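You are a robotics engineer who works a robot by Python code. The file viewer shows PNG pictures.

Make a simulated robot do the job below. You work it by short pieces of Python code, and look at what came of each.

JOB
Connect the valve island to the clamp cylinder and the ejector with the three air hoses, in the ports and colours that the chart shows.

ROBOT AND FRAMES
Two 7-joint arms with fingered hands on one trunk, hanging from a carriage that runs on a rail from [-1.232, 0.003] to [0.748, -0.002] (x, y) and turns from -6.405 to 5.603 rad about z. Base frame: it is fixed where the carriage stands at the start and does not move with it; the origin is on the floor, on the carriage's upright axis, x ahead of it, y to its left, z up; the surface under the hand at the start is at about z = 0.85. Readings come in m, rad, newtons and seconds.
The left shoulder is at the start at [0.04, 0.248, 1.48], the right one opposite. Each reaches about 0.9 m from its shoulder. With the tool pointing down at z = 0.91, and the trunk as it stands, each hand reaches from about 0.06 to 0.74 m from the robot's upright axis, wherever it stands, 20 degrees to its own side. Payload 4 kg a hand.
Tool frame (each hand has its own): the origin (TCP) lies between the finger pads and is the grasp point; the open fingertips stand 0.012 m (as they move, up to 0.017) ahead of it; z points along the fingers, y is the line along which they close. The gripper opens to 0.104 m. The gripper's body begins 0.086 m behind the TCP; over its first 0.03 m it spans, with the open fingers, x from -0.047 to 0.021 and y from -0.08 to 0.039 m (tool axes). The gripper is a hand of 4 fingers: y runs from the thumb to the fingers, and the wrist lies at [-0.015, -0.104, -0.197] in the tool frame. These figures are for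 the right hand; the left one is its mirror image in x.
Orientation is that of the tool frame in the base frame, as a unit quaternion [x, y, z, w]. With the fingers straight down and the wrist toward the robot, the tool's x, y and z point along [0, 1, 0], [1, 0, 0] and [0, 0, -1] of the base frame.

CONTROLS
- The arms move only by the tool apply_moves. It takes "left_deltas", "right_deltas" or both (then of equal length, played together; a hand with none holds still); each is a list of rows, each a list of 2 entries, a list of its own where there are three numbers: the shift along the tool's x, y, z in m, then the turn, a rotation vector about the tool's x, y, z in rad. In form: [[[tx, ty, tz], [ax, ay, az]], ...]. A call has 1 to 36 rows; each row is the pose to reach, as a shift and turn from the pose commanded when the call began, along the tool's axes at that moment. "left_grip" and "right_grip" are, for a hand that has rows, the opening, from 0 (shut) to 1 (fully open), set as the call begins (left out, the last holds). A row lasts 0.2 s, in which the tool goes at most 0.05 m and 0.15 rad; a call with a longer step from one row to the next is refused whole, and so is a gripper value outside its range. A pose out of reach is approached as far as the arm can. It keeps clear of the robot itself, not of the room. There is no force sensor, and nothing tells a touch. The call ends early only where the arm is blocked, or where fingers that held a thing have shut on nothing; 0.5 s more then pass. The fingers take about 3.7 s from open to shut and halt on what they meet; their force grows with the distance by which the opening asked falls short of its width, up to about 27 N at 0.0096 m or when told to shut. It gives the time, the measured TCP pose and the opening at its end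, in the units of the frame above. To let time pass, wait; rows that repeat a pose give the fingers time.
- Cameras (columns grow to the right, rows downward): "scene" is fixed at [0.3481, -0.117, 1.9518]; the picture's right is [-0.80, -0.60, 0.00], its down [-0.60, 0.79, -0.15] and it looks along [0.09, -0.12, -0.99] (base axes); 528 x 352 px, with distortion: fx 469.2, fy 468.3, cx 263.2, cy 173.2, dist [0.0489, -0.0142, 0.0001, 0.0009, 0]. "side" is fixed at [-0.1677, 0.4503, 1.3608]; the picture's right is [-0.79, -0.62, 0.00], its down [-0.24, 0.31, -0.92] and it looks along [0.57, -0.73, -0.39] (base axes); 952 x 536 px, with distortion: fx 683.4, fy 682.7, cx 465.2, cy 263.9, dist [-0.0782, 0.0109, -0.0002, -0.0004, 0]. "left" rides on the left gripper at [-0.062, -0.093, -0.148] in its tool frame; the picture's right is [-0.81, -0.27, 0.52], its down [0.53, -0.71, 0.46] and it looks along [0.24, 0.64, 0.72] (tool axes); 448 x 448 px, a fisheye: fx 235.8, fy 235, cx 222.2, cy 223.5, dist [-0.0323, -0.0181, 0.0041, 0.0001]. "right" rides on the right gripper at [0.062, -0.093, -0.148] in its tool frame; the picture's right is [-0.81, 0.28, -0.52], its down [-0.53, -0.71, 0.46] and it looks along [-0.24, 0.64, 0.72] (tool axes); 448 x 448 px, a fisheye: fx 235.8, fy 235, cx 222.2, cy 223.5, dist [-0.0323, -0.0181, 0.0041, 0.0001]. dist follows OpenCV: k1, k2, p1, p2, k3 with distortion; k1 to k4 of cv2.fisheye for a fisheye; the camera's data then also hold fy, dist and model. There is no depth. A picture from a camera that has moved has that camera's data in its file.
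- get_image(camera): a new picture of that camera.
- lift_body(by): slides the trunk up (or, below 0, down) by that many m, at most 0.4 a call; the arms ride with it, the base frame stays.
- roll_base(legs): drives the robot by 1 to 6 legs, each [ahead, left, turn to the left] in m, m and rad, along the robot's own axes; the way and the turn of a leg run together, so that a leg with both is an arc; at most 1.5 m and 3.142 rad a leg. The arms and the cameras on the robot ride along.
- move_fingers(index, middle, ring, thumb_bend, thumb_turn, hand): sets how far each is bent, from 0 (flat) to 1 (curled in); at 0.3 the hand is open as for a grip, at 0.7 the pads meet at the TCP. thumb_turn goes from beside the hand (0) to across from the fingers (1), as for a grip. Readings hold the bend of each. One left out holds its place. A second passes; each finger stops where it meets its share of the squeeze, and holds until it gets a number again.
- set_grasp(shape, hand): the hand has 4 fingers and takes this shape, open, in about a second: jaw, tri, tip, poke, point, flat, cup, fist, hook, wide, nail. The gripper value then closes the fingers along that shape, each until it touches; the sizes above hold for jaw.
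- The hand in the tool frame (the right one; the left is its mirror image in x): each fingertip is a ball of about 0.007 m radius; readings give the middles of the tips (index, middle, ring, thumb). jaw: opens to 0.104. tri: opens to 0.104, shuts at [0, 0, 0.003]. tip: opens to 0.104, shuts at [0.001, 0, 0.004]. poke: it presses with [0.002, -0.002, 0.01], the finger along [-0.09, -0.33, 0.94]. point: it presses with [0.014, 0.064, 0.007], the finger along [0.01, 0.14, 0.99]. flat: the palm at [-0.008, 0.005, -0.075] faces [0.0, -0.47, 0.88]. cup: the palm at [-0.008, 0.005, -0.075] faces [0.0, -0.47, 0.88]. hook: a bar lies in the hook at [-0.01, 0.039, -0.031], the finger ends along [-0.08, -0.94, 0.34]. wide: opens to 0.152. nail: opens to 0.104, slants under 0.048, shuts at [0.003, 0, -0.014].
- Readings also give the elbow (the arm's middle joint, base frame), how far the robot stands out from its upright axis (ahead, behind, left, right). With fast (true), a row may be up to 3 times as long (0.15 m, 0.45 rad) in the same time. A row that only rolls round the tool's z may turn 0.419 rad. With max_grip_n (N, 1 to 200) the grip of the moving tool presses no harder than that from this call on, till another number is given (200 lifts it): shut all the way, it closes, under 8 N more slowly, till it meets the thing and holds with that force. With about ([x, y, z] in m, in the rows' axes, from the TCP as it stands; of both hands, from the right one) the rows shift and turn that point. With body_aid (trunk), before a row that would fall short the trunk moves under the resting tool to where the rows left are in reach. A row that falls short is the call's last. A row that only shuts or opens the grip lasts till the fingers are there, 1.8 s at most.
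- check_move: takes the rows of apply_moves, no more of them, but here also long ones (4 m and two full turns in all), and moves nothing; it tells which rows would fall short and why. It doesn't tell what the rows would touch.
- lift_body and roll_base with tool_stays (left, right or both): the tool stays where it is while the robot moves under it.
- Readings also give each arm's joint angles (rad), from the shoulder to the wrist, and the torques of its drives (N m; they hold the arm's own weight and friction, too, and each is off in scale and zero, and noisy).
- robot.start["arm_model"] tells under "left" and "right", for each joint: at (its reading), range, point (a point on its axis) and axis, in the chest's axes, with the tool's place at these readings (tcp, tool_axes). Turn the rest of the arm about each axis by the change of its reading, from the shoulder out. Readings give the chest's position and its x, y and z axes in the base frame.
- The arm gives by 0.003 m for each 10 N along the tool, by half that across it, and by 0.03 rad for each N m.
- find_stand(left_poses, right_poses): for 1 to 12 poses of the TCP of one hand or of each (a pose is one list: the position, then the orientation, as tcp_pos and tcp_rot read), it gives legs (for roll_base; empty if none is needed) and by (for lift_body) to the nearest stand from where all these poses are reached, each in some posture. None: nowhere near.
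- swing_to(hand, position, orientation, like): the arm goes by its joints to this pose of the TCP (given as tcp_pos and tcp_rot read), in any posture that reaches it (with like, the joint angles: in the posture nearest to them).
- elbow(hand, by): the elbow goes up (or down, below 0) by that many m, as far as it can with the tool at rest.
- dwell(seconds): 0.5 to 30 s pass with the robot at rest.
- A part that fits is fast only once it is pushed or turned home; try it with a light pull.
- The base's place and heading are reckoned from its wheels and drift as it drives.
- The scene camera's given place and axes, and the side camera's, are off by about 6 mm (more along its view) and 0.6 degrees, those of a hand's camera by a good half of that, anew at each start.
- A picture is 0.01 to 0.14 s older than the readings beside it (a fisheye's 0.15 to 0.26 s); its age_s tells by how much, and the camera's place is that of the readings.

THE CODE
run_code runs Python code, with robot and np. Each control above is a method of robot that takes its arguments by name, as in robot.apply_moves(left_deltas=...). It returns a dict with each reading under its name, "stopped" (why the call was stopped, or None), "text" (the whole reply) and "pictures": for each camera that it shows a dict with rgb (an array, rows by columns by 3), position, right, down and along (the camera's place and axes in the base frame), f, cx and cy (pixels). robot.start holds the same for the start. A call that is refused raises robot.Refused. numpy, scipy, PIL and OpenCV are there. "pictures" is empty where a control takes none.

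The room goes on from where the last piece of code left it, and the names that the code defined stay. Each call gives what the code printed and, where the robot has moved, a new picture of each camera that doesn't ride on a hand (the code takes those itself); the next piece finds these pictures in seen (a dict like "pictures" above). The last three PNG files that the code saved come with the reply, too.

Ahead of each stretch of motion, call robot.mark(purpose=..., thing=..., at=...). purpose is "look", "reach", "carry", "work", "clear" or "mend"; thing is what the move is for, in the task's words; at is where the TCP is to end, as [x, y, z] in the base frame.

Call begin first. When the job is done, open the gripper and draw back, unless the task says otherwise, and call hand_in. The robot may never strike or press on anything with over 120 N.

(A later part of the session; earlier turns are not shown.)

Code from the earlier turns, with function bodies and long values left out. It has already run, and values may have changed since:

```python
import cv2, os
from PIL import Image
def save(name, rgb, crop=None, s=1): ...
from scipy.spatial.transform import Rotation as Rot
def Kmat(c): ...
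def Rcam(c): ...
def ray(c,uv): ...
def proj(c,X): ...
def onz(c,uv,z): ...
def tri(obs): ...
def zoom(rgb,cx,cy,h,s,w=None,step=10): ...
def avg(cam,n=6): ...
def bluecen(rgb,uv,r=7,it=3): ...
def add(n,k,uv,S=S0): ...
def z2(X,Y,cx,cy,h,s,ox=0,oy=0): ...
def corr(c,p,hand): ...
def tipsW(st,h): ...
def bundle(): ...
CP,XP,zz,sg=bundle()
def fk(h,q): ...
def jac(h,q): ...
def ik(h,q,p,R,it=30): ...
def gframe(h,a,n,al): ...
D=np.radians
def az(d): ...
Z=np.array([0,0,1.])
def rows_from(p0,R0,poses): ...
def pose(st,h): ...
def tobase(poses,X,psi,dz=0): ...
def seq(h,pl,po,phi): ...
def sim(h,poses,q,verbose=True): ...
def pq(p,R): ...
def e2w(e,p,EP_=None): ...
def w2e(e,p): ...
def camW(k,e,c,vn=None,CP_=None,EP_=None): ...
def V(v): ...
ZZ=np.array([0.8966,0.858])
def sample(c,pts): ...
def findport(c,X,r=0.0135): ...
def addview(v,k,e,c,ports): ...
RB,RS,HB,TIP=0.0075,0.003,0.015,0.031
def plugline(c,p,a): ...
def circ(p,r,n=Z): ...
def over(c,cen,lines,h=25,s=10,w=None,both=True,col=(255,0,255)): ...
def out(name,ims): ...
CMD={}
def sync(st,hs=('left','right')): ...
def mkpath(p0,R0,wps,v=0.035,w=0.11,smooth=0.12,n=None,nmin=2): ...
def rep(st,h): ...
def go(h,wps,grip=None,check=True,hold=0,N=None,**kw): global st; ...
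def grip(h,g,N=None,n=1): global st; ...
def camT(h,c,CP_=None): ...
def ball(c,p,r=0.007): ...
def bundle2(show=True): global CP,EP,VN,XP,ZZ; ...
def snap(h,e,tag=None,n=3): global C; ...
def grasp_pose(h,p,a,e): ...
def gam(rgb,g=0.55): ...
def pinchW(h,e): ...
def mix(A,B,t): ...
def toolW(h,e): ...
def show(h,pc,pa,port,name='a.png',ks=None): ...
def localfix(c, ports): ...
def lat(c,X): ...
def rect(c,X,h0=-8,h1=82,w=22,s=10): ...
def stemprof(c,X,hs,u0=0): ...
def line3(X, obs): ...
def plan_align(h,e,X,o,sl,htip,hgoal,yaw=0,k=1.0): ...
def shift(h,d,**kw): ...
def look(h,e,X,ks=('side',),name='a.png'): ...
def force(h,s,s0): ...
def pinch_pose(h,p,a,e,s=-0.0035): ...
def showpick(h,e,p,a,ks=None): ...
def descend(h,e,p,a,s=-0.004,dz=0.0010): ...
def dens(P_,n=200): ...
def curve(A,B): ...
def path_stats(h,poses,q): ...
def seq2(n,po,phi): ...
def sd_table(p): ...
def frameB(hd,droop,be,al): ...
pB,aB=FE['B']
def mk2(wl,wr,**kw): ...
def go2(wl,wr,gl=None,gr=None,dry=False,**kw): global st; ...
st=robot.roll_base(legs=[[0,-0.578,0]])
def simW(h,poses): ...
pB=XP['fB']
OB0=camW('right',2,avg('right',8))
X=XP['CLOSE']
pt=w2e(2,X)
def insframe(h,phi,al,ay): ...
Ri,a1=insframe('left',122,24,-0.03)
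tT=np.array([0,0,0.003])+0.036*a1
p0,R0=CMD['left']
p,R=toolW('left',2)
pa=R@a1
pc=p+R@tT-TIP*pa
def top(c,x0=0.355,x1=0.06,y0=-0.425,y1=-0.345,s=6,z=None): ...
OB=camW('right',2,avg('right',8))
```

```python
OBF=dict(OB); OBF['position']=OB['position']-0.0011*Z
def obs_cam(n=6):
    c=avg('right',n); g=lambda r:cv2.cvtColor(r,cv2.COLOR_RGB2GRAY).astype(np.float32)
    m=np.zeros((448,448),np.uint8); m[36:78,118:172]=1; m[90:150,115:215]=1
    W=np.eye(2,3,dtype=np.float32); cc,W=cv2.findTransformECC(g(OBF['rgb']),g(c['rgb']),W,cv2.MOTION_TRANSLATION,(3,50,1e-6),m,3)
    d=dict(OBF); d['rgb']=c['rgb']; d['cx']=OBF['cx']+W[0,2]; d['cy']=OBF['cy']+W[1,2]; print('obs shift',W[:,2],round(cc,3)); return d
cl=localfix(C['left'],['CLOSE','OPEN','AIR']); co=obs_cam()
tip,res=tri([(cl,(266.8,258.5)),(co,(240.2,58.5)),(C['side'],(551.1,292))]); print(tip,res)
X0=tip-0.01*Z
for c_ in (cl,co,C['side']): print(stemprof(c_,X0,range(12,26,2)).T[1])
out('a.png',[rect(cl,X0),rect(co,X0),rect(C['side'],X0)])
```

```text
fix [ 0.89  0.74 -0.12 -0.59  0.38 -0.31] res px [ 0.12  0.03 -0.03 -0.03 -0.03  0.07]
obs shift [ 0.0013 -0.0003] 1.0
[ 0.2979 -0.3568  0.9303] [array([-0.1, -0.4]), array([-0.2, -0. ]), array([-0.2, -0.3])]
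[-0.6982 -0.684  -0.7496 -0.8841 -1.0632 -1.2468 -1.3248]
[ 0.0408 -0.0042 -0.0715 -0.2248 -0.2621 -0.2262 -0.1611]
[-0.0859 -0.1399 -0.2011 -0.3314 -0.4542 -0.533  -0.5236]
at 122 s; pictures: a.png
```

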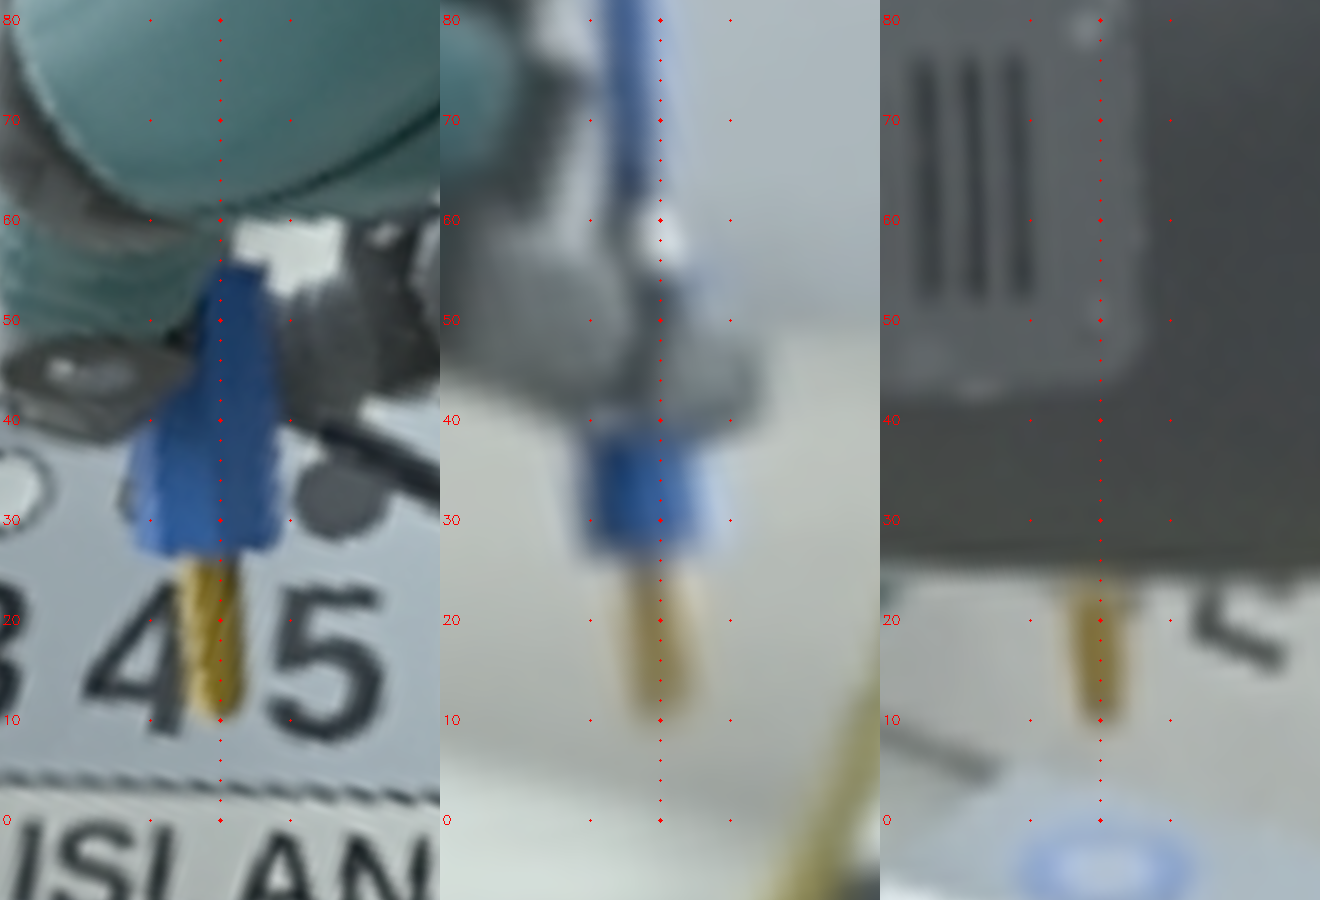

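```python
o,sl=line3(X0,[(cl,-0.55,12,.2),(cl,-1.2,24,.2),(cl,-2.6,52,.4),(co,0.05,12,.3),(co,-0.7,30,.4),(co,-2.2,63,.5),(C['side'],-0.1,12,.3),(C['side'],-0.5,22,.3)]); print(o,sl)
def plan_to(h,e,X0,o,sl,htip,X,hgoal,yaw=0):
    pn,Rn=plan_align(h,e,X0,o,sl,htip,hgoal,yaw); return pn+(X-X0),Rn
pn,Rn=plan_to('left',2,X0,o,sl,10,X,5,yaw=-3)
go('left',[(pn+[-0.008,0.018,0.008],Rn),(pn,Rn)],v=0.012); ST_FREE=st
snap('left',2); cl=localfix(C['left'],['CLOSE','OPEN']); co=obs_cam()
for c_ in (cl,co,C['side']): print(stemprof(c_,X,range(6,20,2)).T[1])
out('a.png',[rect(cl,X),rect(co,X),rect(C['side'],X)])
save('b.png',np.hstack([C['left']['rgb'],C['right']['rgb']]),None,2)
```

```text
[-0.1613 -0.8558] [0.0501 0.0536]
tip off [ 0.3399 -0.3203 10.    ] tilt [ 3.0604 -2.8642  0.    ] tip in tool [-0.0333  0.0017  0.0205] axis in tool [-0.9062  0.0412  0.4209]
left t 123.9 stop None tcp [ 0.3152 -0.3897  0.9399] err mm [-0.8  1.5  1.6] rot [-0.004 -0.002  0.003] open 0.0065 bend [0.66, 1.0, 1.0, 0.67, 1.0]
   tips [[-0.0007, 0.0109, 0.0037], [0.0077, -0.002, -0.0586], [0.0246, -0.0041, -0.0665], [-0.0005, -0.012, 0.0034]] 
   q [-0.073, 0.67, -1.077, 1.778, -1.187, -0.834, 0.48] tau [4.85, 2.66, 2.53, 5.77, -0.57, -0.24, -0.09] chest [0.1582, -0.0002, 1.4817]
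    ["left joints allow a turn about the tool's z of: [3.316, -2.618]"]
fix [ 1.49 -0.58 -0.92  0.22  0.37 -0.31] res px [ 0.15  0.02 -0.09 -0.05]
obs shift [-0.0474 -0.1062] 1.0
[-1.1452 -0.8011 -0.5978 -0.5667 -0.5415 -0.4763 -0.4939]
[-2.4827 -3.0191 -2.9211 -2.8055 -2.417  -1.965  -1.3468]
[-0.1543 -0.2786 -0.3947 -0.6259 -0.6877 -0.6342 -0.4025]
at 125 s; pictures: scene, side, a.png, b.png
```

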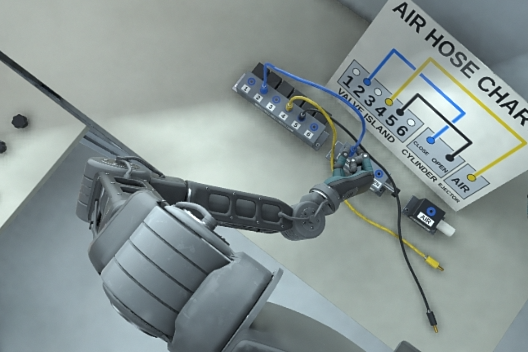

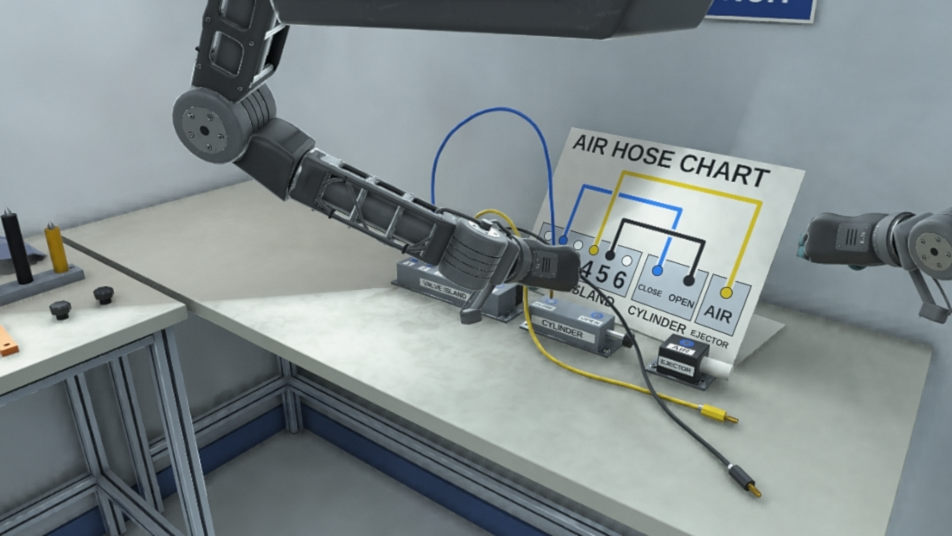

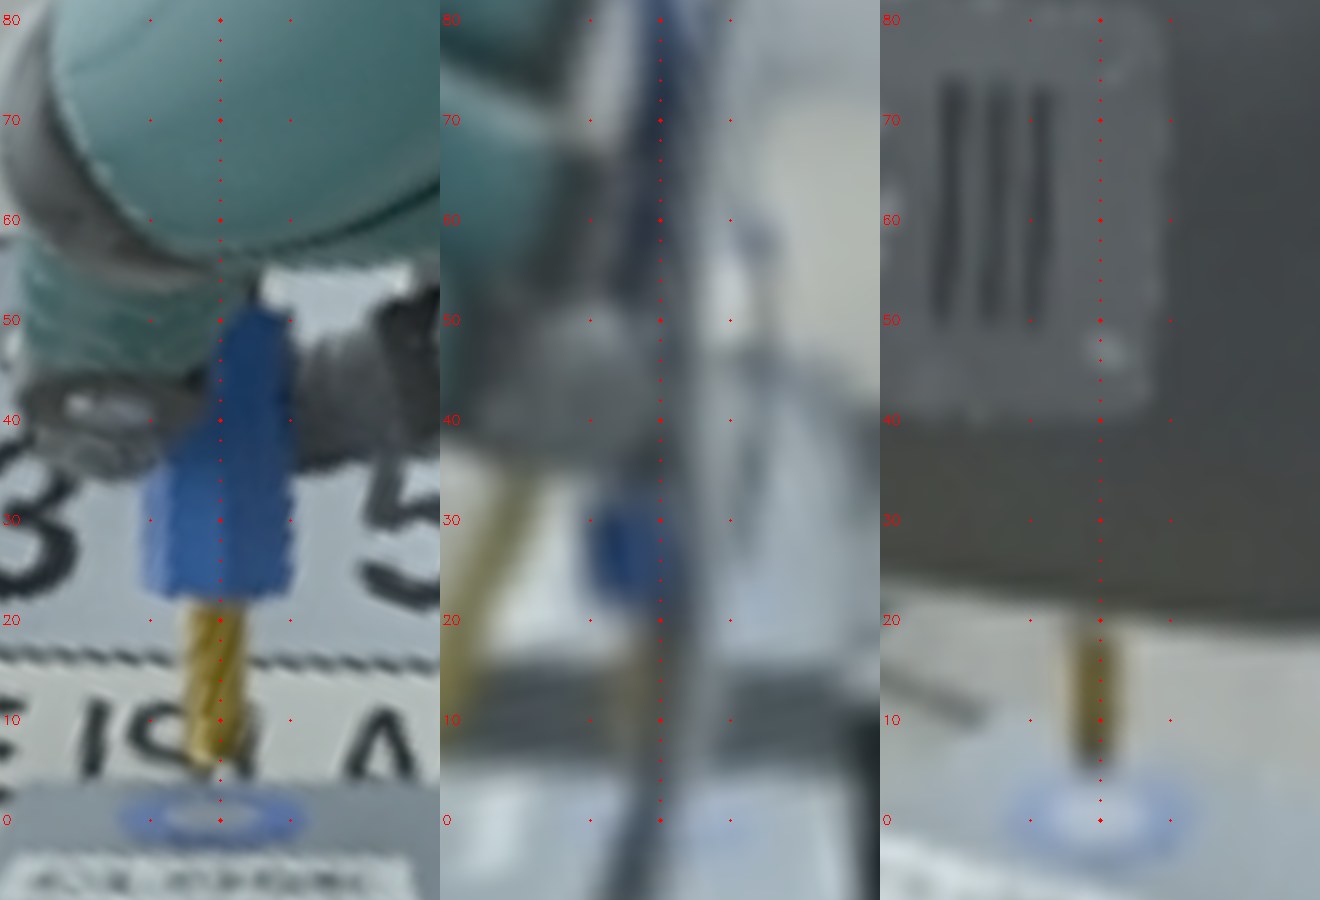

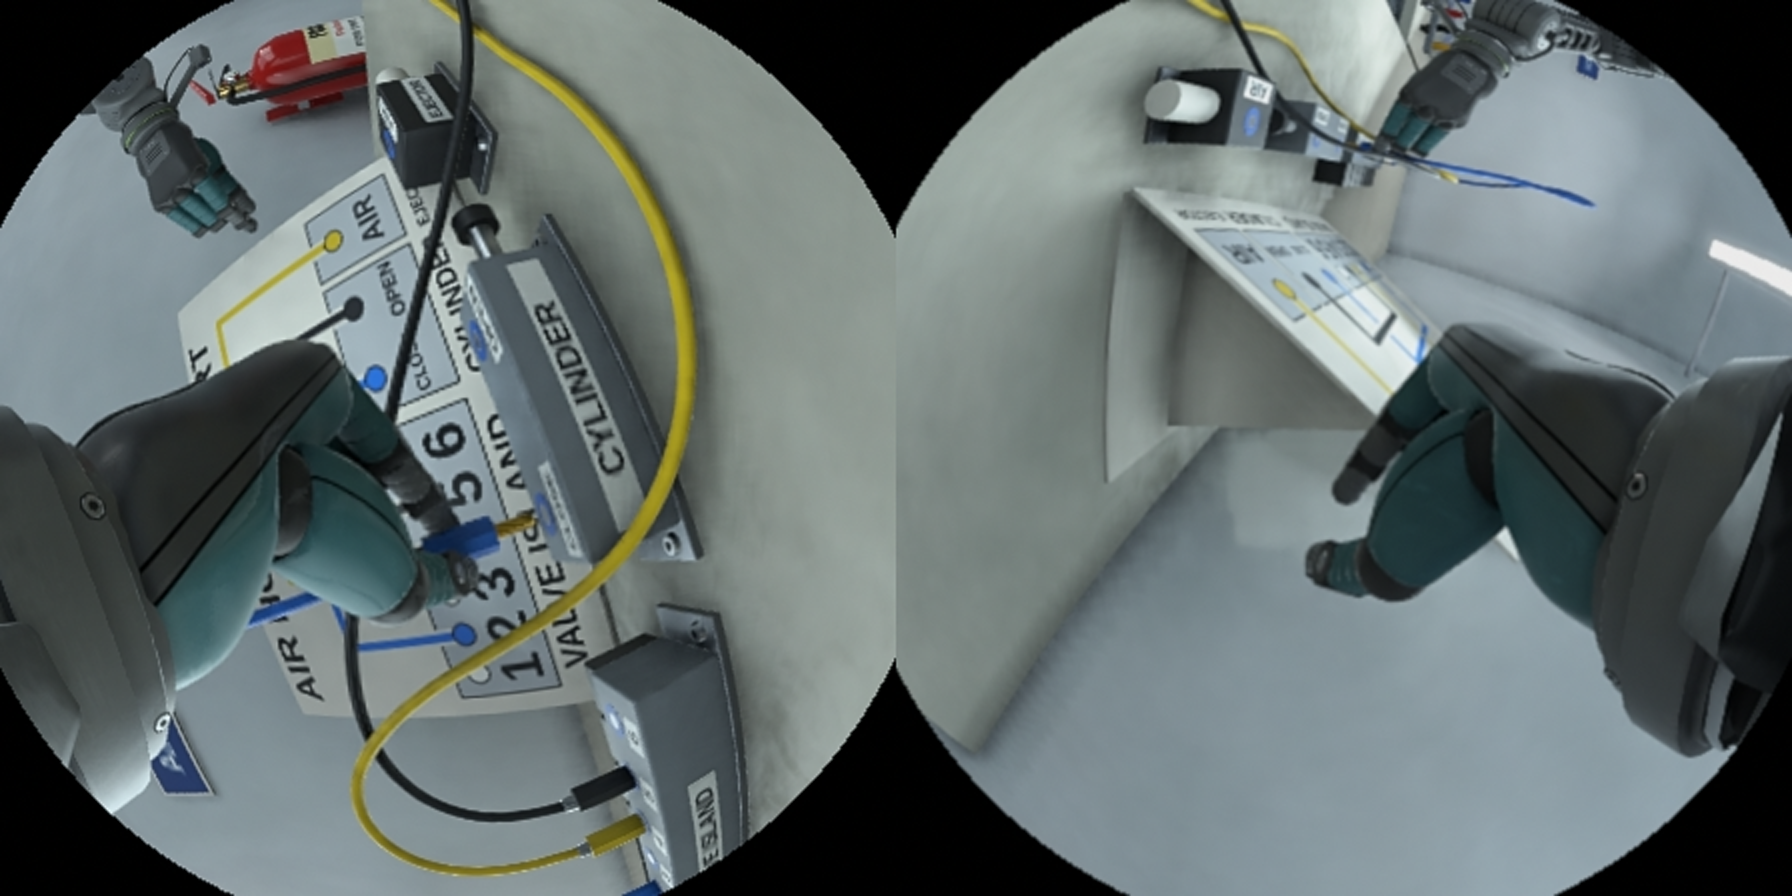

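```python
p,R=CMD['left']
go('left',[(p+np.array([0,-0.7,-3])/1000,R),(p+np.array([0,-0.7,-12])/1000,R)],v=0.003)
print(force('left',st,ST_FREE))
def look3(X):
    global co
    snap('left',2); co=obs_cam(); out('a.png',[rect(C['left'],X),rect(co,X),rect(C['side'],X)])
look3(X)
```

```text
left t 127.0 stop None tcp [ 0.3141 -0.3914  0.927 ] err mm [-1.9  0.5  0.7] rot [-0.004 -0.002  0.003] open 0.0065 bend [0.66, 1.0, 1.0, 0.67, 1.0]
   tips [[-0.0007, 0.0109, 0.0037], [0.0077, -0.002, -0.0586], [0.0246, -0.0041, -0.0665], [-0.0004, -0.0113, 0.0034]] 
   q [-0.066, 0.649, -1.08, 1.73, -1.218, -0.824, 0.515] tau [4.5, 2.26, 2.41, 4.94, -0.25, -0.14, 0.08] chest [0.1582, -0.0003, 1.4818]
    ["left joints allow a turn about the tool's z of: [3.491, -2.443]"]
[-0.3764 -1.2967 -2.9101]
obs shift [-0.0282 -0.2573] 0.999
at 127 s; pictures: scene, side, a.png
```

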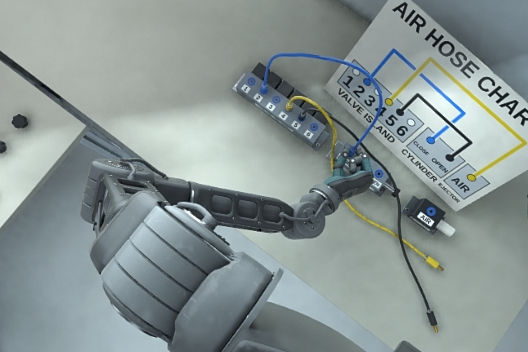

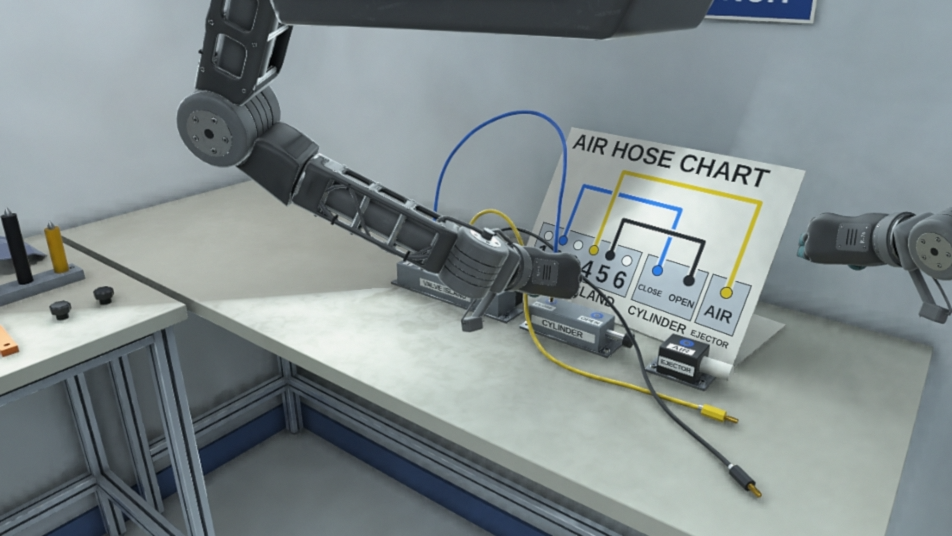

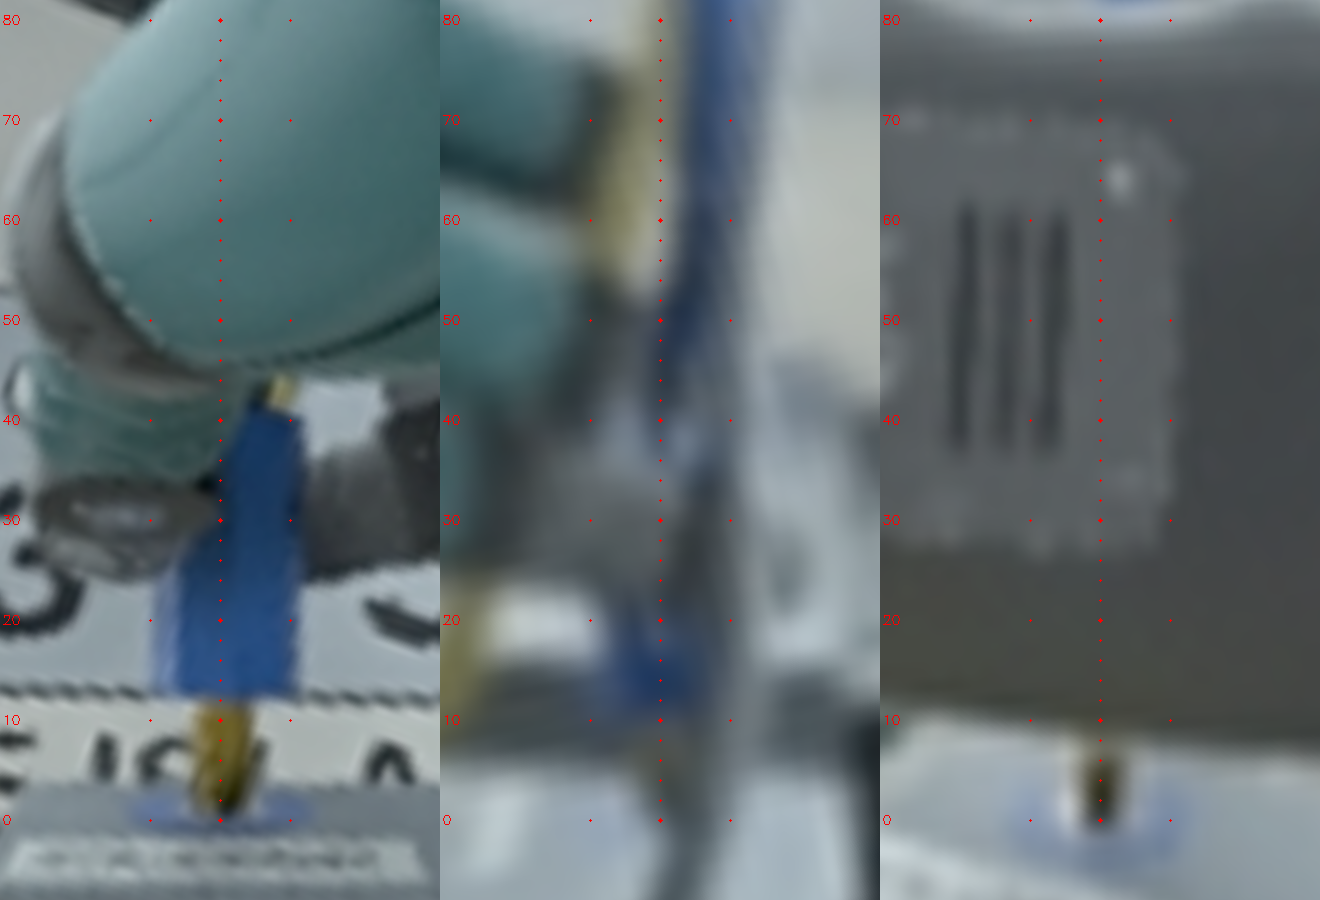

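```python
robot.mark(purpose="work",thing="press blue hose plug home in port CLOSE",at=[float(x) for x in CMD['left'][0]-0.016*Z])
p,R=CMD['left']
go('left',[(p+np.array([0.3,0.3,-6])/1000,R),(p+np.array([1.9,1.6,-24.5])/1000,R)],v=0.003,grip=0,N=200); print(force('left',st,ST_FREE))
look3(X)
```

```text
left t 129.4 stop None tcp [ 0.315  -0.3923  0.9116] err mm [-2.9 -2.   9.8] rot [-0.023  0.004  0.004] open 0.0058 bend [0.66, 1.0, 1.0, 0.66, 1.0]
   tips [[-0.0007, 0.0109, 0.0037], [0.0077, -0.002, -0.0586], [0.0246, -0.0041, -0.0665], [0.0081, -0.011, 0.0019]] 
   q [-0.063, 0.621, -1.091, 1.655, -1.299, -0.82, 0.602] tau [-1.83, 4.72, -1.23, -4.66, 2.84, 1.33, 0.54] chest [0.1583, -0.0007, 1.4819]
    ["left joints allow a turn about the tool's z of: [3.665, -2.269]"]
[  1.2634  -3.2827 -25.2808]
obs shift [-0.0272 -0.618 ] 0.998
at 130 s; pictures: scene, side, a.png
```

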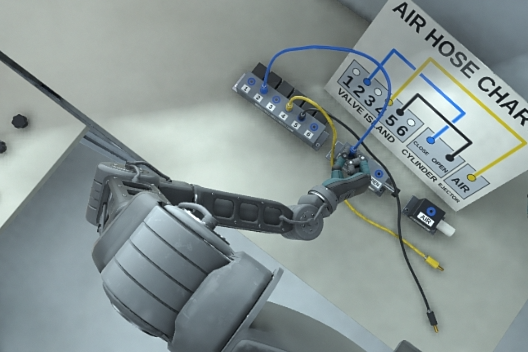

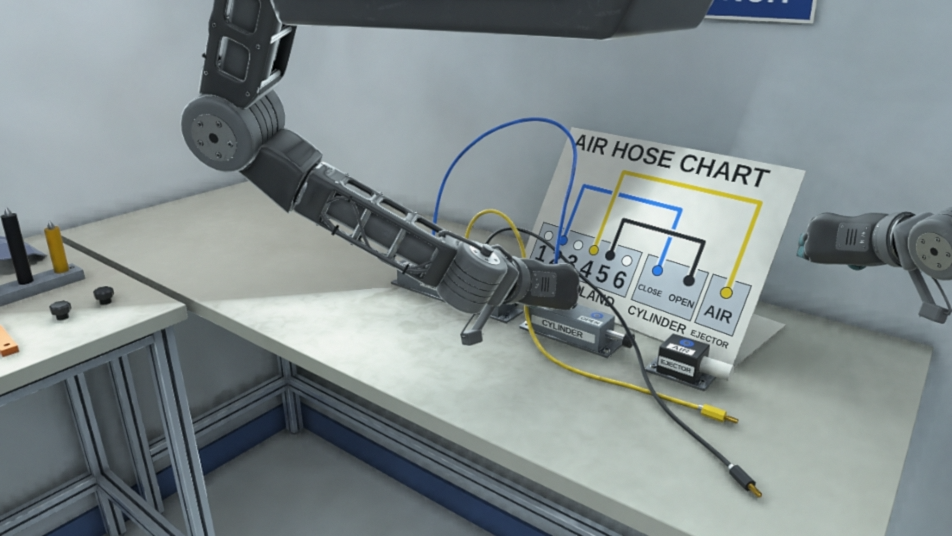

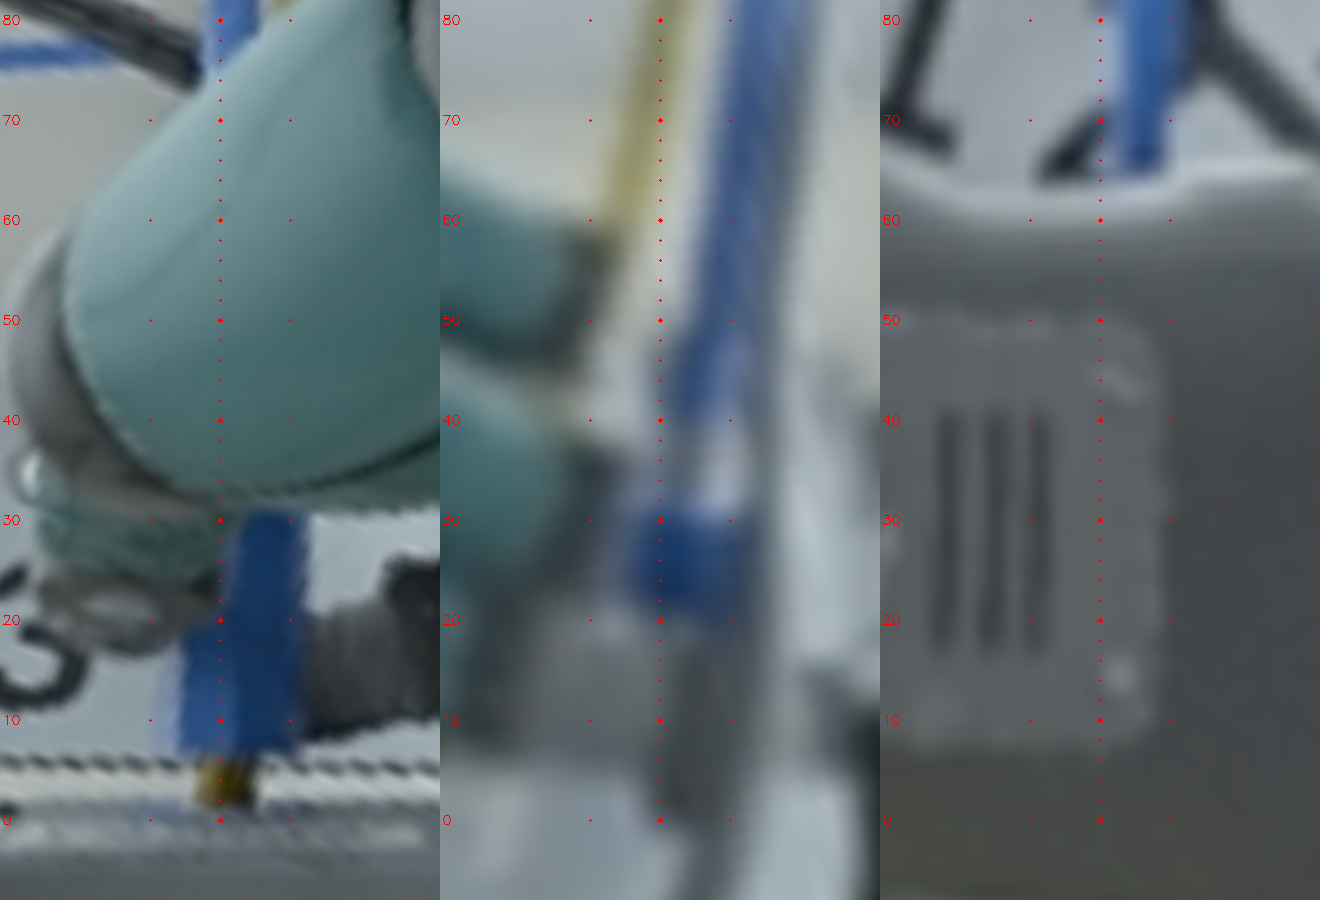

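```python
shift('left',[1.5,3.2,0],v=0.0012,hold=1); print(force('left',st,ST_FREE))
look3(X)
```

```text
left t 131.0 stop None tcp [ 0.3151 -0.3918  0.9113] err mm [-4.3 -4.7  9.5] rot [-0.025  0.009  0.002] open 0.0057 bend [0.66, 1.0, 1.0, 0.67, 1.0]
   tips [[-0.0007, 0.0109, 0.0037], [0.0077, -0.002, -0.0586], [0.0246, -0.0041, -0.0665], [0.0081, -0.011, 0.0019]] 
   q [-0.065, 0.623, -1.091, 1.655, -1.304, -0.82, 0.607] tau [-3.85, 6.26, -1.29, -3.88, 2.93, 0.99, 0.43] chest [0.1602, -0.0009, 1.4818]
    ["left joints allow a turn about the tool's z of: [3.491, -2.269]"]
[  3.3323   1.1326 -22.0637]
obs shift [-0.0578 -1.158 ] 0.998
at 131 s; pictures: scene, side, a.png
```

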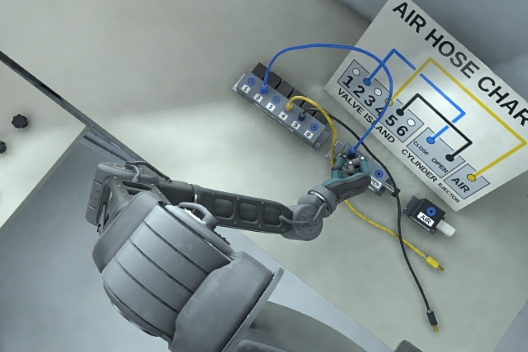

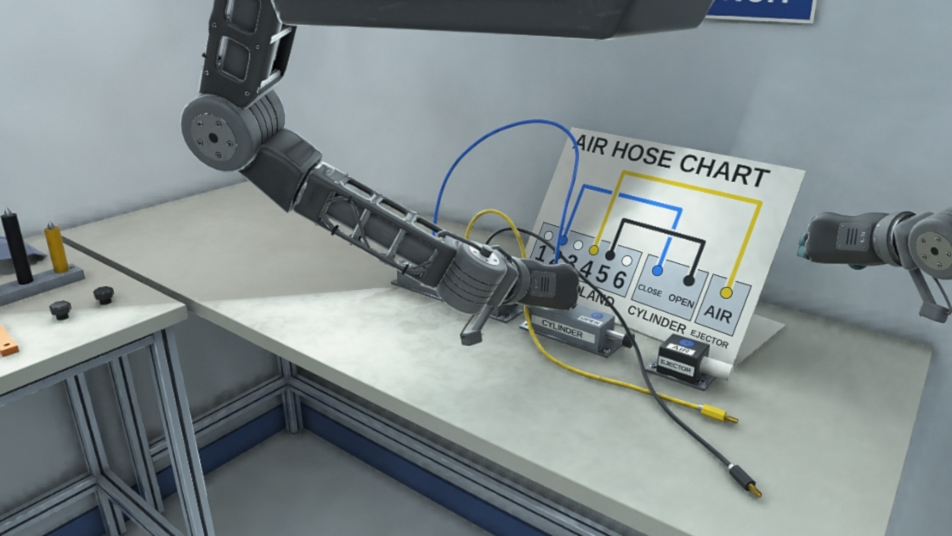

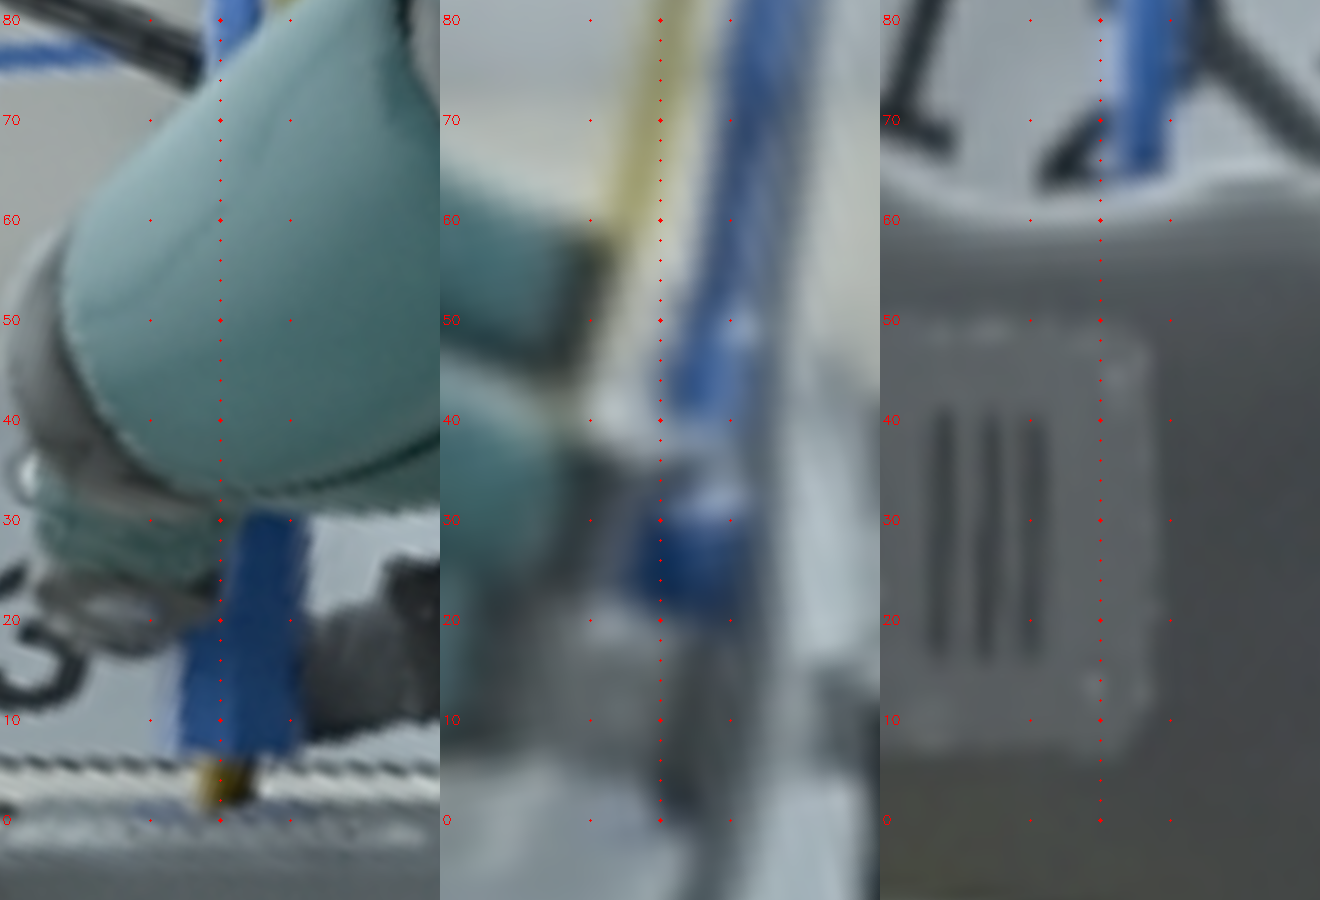

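```python
save('b.png',np.hstack([C['left']['rgb'],C['right']['rgb']]),None,2)
robot.mark(purpose="mend",thing="blue hose plug in port CLOSE",at=[0.315,-0.391,0.923])
p,R=CMD['left']
go('left',[(np.array([0.3162,-0.3915,0.9105]),R)],v=0.006); print(force('left',st,ST_FREE))
grip('left',0.16)
def rolled(R,phi,deg):
    # thumb side down
    ax=np.cross(Z,-R[:,1]*[1,1,0]); ax/=np.linalg.norm(ax); return Rot.from_rotvec(ax*D(deg)).as_matrix()@R
R2=rolled(R,119,11); print('y axis z before/after',R[2,1],R2[2,1])
go('left',[(np.array([0.3158,-0.3930,0.9220]),R2)],v=0.005,w=0.07); ST_FREE=st
look3(X)
```

```text
left t 132.1 stop None tcp [ 0.3149 -0.3905  0.9134] err mm [-1.3  1.   2.9] rot [-0.009  0.003  0.002] open 0.0058 bend [0.66, 1.0, 1.0, 0.67, 1.0]
   tips [[-0.0007, 0.0109, 0.0037], [0.0077, -0.002, -0.0586], [0.0246, -0.0041, -0.0665], [0.0077, -0.0115, 0.0016]] 
   q [-0.049, 0.632, -1.107, 1.67, -1.262, -0.827, 0.579] tau [3.06, 3.06, 1.79, 2.7, 0.44, 0.09, 0.04] chest [0.1589, -0.001, 1.4825]
    ["left joints allow a turn about the tool's z of: [3.491, -2.443]"]
[ 0.7195 -1.4014 -7.2287]
left t 133.4 stop None tcp [ 0.3158 -0.3911  0.9122] err mm [-0.4  0.4  1.7] rot [-0.003 -0.003  0.004] open 0.0151 bend [0.62, 0.96, 0.96, 0.64, 1.0]
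   tips [[-0.0008, 0.0164, 0.0046], [0.0078, -0.0038, -0.0518], [0.0254, -0.0069, -0.0583], [0.0018, -0.017, 0.0028]] 
   q [-0.047, 0.632, -1.107, 1.665, -1.253, -0.824, 0.574] tau [5.23, 1.92, 2.91, 5.88, -0.65, -0.39, -0.05] chest [0.1588, -0.0009, 1.4826]
    ["left joints allow a turn about the tool's z of: [3.491, -2.443]"]
y axis z before/after -0.04070193190578586 0.15069675548600547
left t 134.9 stop None tcp [ 0.3158 -0.3913  0.9224] err mm [0.  1.7 0.4] rot [-0.    -0.003 -0.004] open 0.0155 bend [0.62, 0.93, 0.95, 0.64, 1.0]
   tips [[-0.0008, 0.0164, 0.0046], [0.0083, -0.0042, -0.0476], [0.0249, -0.0073, -0.0563], [0.0006, -0.017, 0.0027]] 
   q [-0.049, 0.663, -1.124, 1.648, -1.468, -0.836, 0.901] tau [5.11, 3.2, 2.36, 6.06, -0.71, -0.63, -0.04] chest [0.1588, -0.001, 1.4826]
    ["left joints allow a turn about the tool's z of: [3.665, -2.269]"]
obs shift [-0.1951 -0.0379] 0.999
at 135 s; pictures: scene, side, b.png, a.png
```

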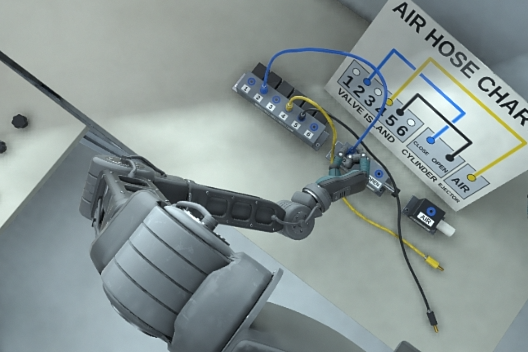

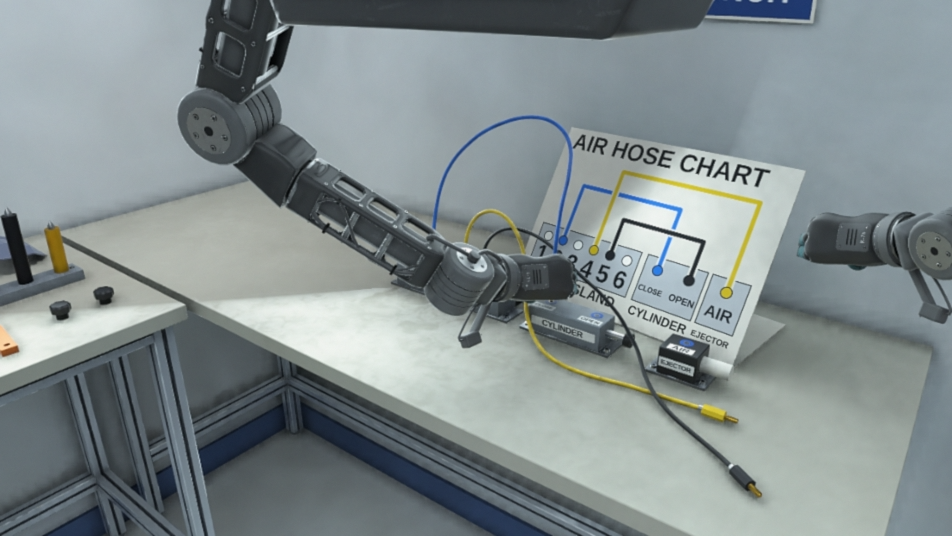

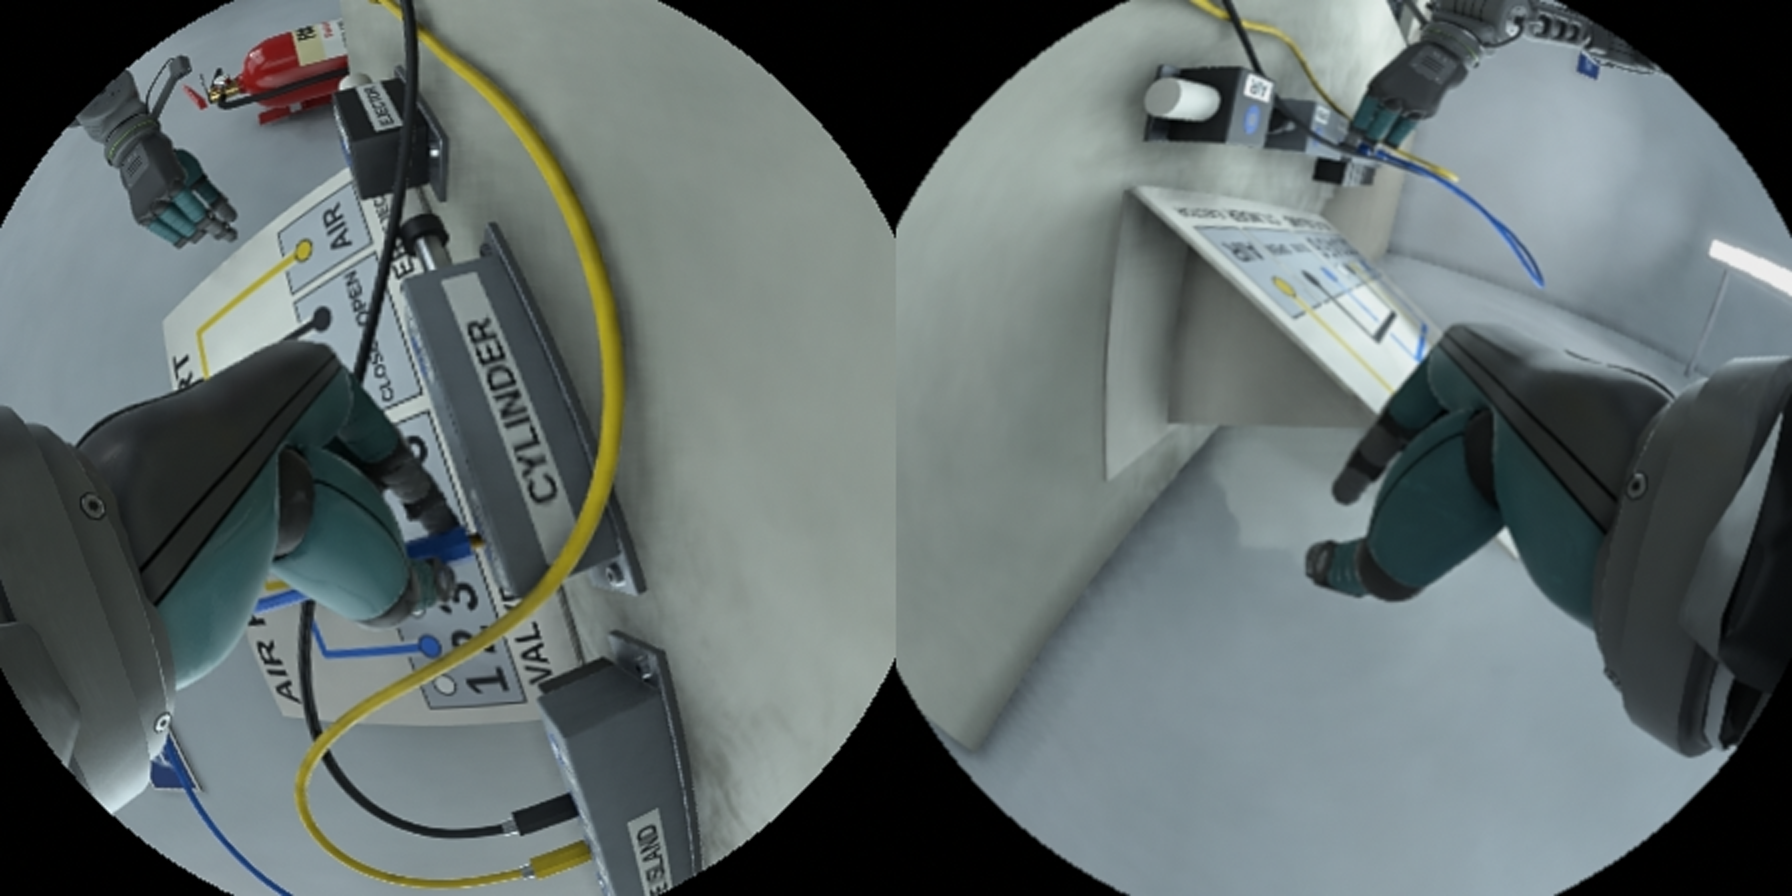

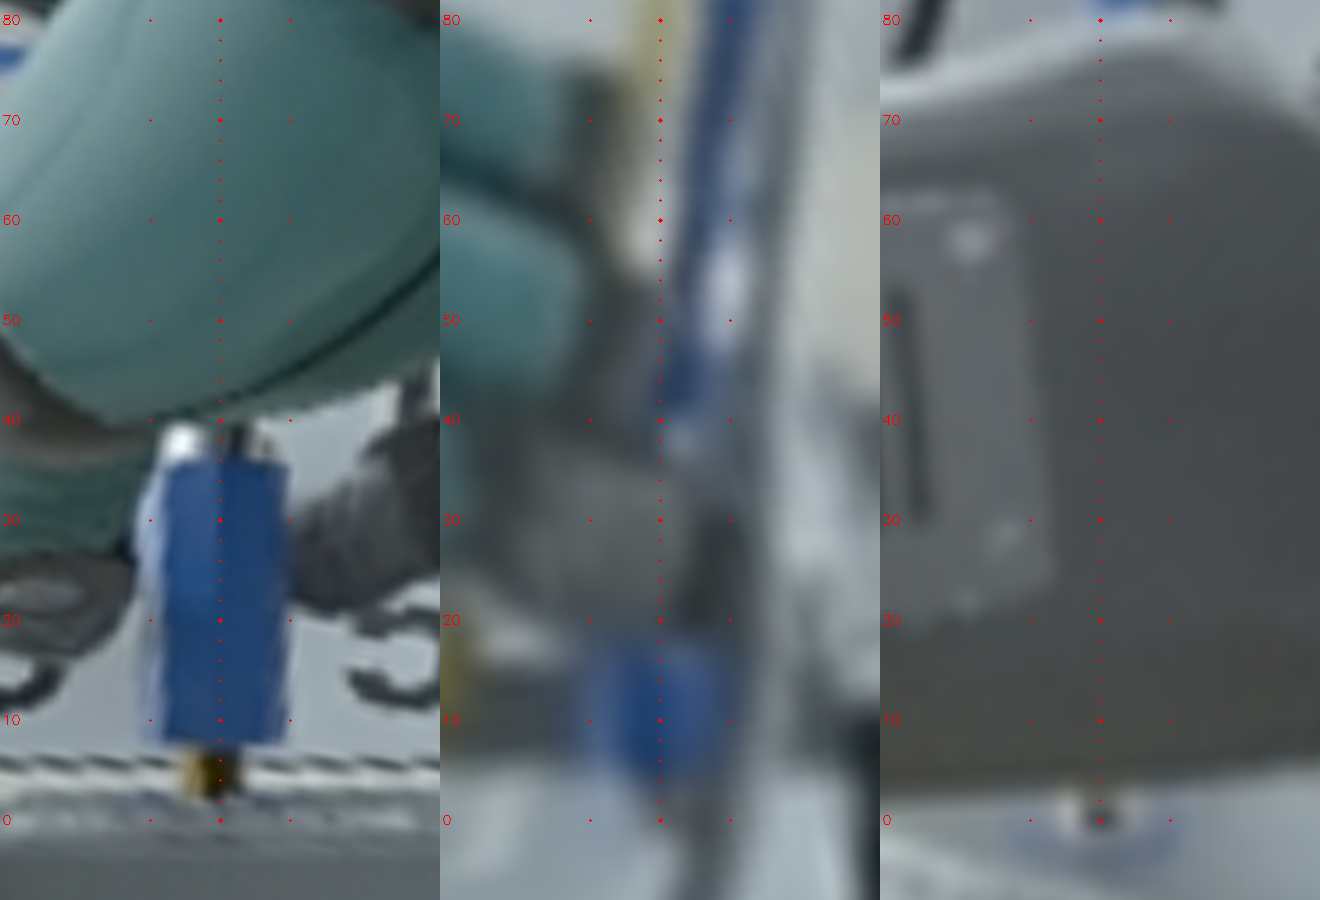

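```python
robot.mark(purpose="work",thing="press blue hose plug home in port CLOSE",at=[0.316,-0.391,0.913])
grip('left',0,N=200); print(force('left',st,ST_FREE))
snap('left',2); im0=rect(C['left'],X)
assert st['left_opening']<0.012 and st['left_opening']>0.003
shift('left',[0.6,1.8,-15],v=0.003); print(force('left',st,ST_FREE))
look3(X); out('b.png',[im0])
```

```text
left t 136.0 stop None tcp [ 0.316  -0.3913  0.9222] err mm [0.2 1.7 0.2] rot [-0.    -0.003 -0.004] open 0.0058 bend [0.67, 0.96, 0.98, 0.67, 1.0]
   tips [[-0.0006, 0.0096, 0.0037], [0.0081, -0.004, -0.0522], [0.0253, -0.0068, -0.0601], [0.0005, -0.0124, 0.0041]] 
   q [-0.047, 0.663, -1.124, 1.648, -1.468, -0.836, 0.901] tau [4.67, 3.19, 2.64, 5.34, -0.8, -0.54, -0.04] chest [0.1588, -0.0009, 1.4826]
    ["left joints allow a turn about the tool's z of: [3.665, -2.269]"]
[ 0.0772 -0.7114 -0.8646]
left t 138.3 stop None tcp [ 0.3151 -0.3922  0.9134] err mm [-1.3 -1.   6.4] rot [-0.014  0.004  0.001] open 0.0049 bend [0.66, 1.0, 1.0, 0.67, 1.0]
   tips [[-0.0007, 0.0113, 0.004], [0.0081, -0.002, -0.0593], [0.0248, -0.0041, -0.0664], [0.0084, -0.0098, 0.0005]] 
   q [-0.044, 0.639, -1.133, 1.599, -1.51, -0.852, 0.948] tau [0.78, 2.52, -0.95, -0.39, 1.51, 1.73, 0.38] chest [0.1593, -0.0011, 1.4826]
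    ["left joints allow a turn about the tool's z of: [3.665, -2.269]"]
[ -2.4416  -3.588  -18.6204]
obs shift [-0.3779 -0.3576] 0.999
at 139 s; pictures: scene, side, a.png, b.png
```

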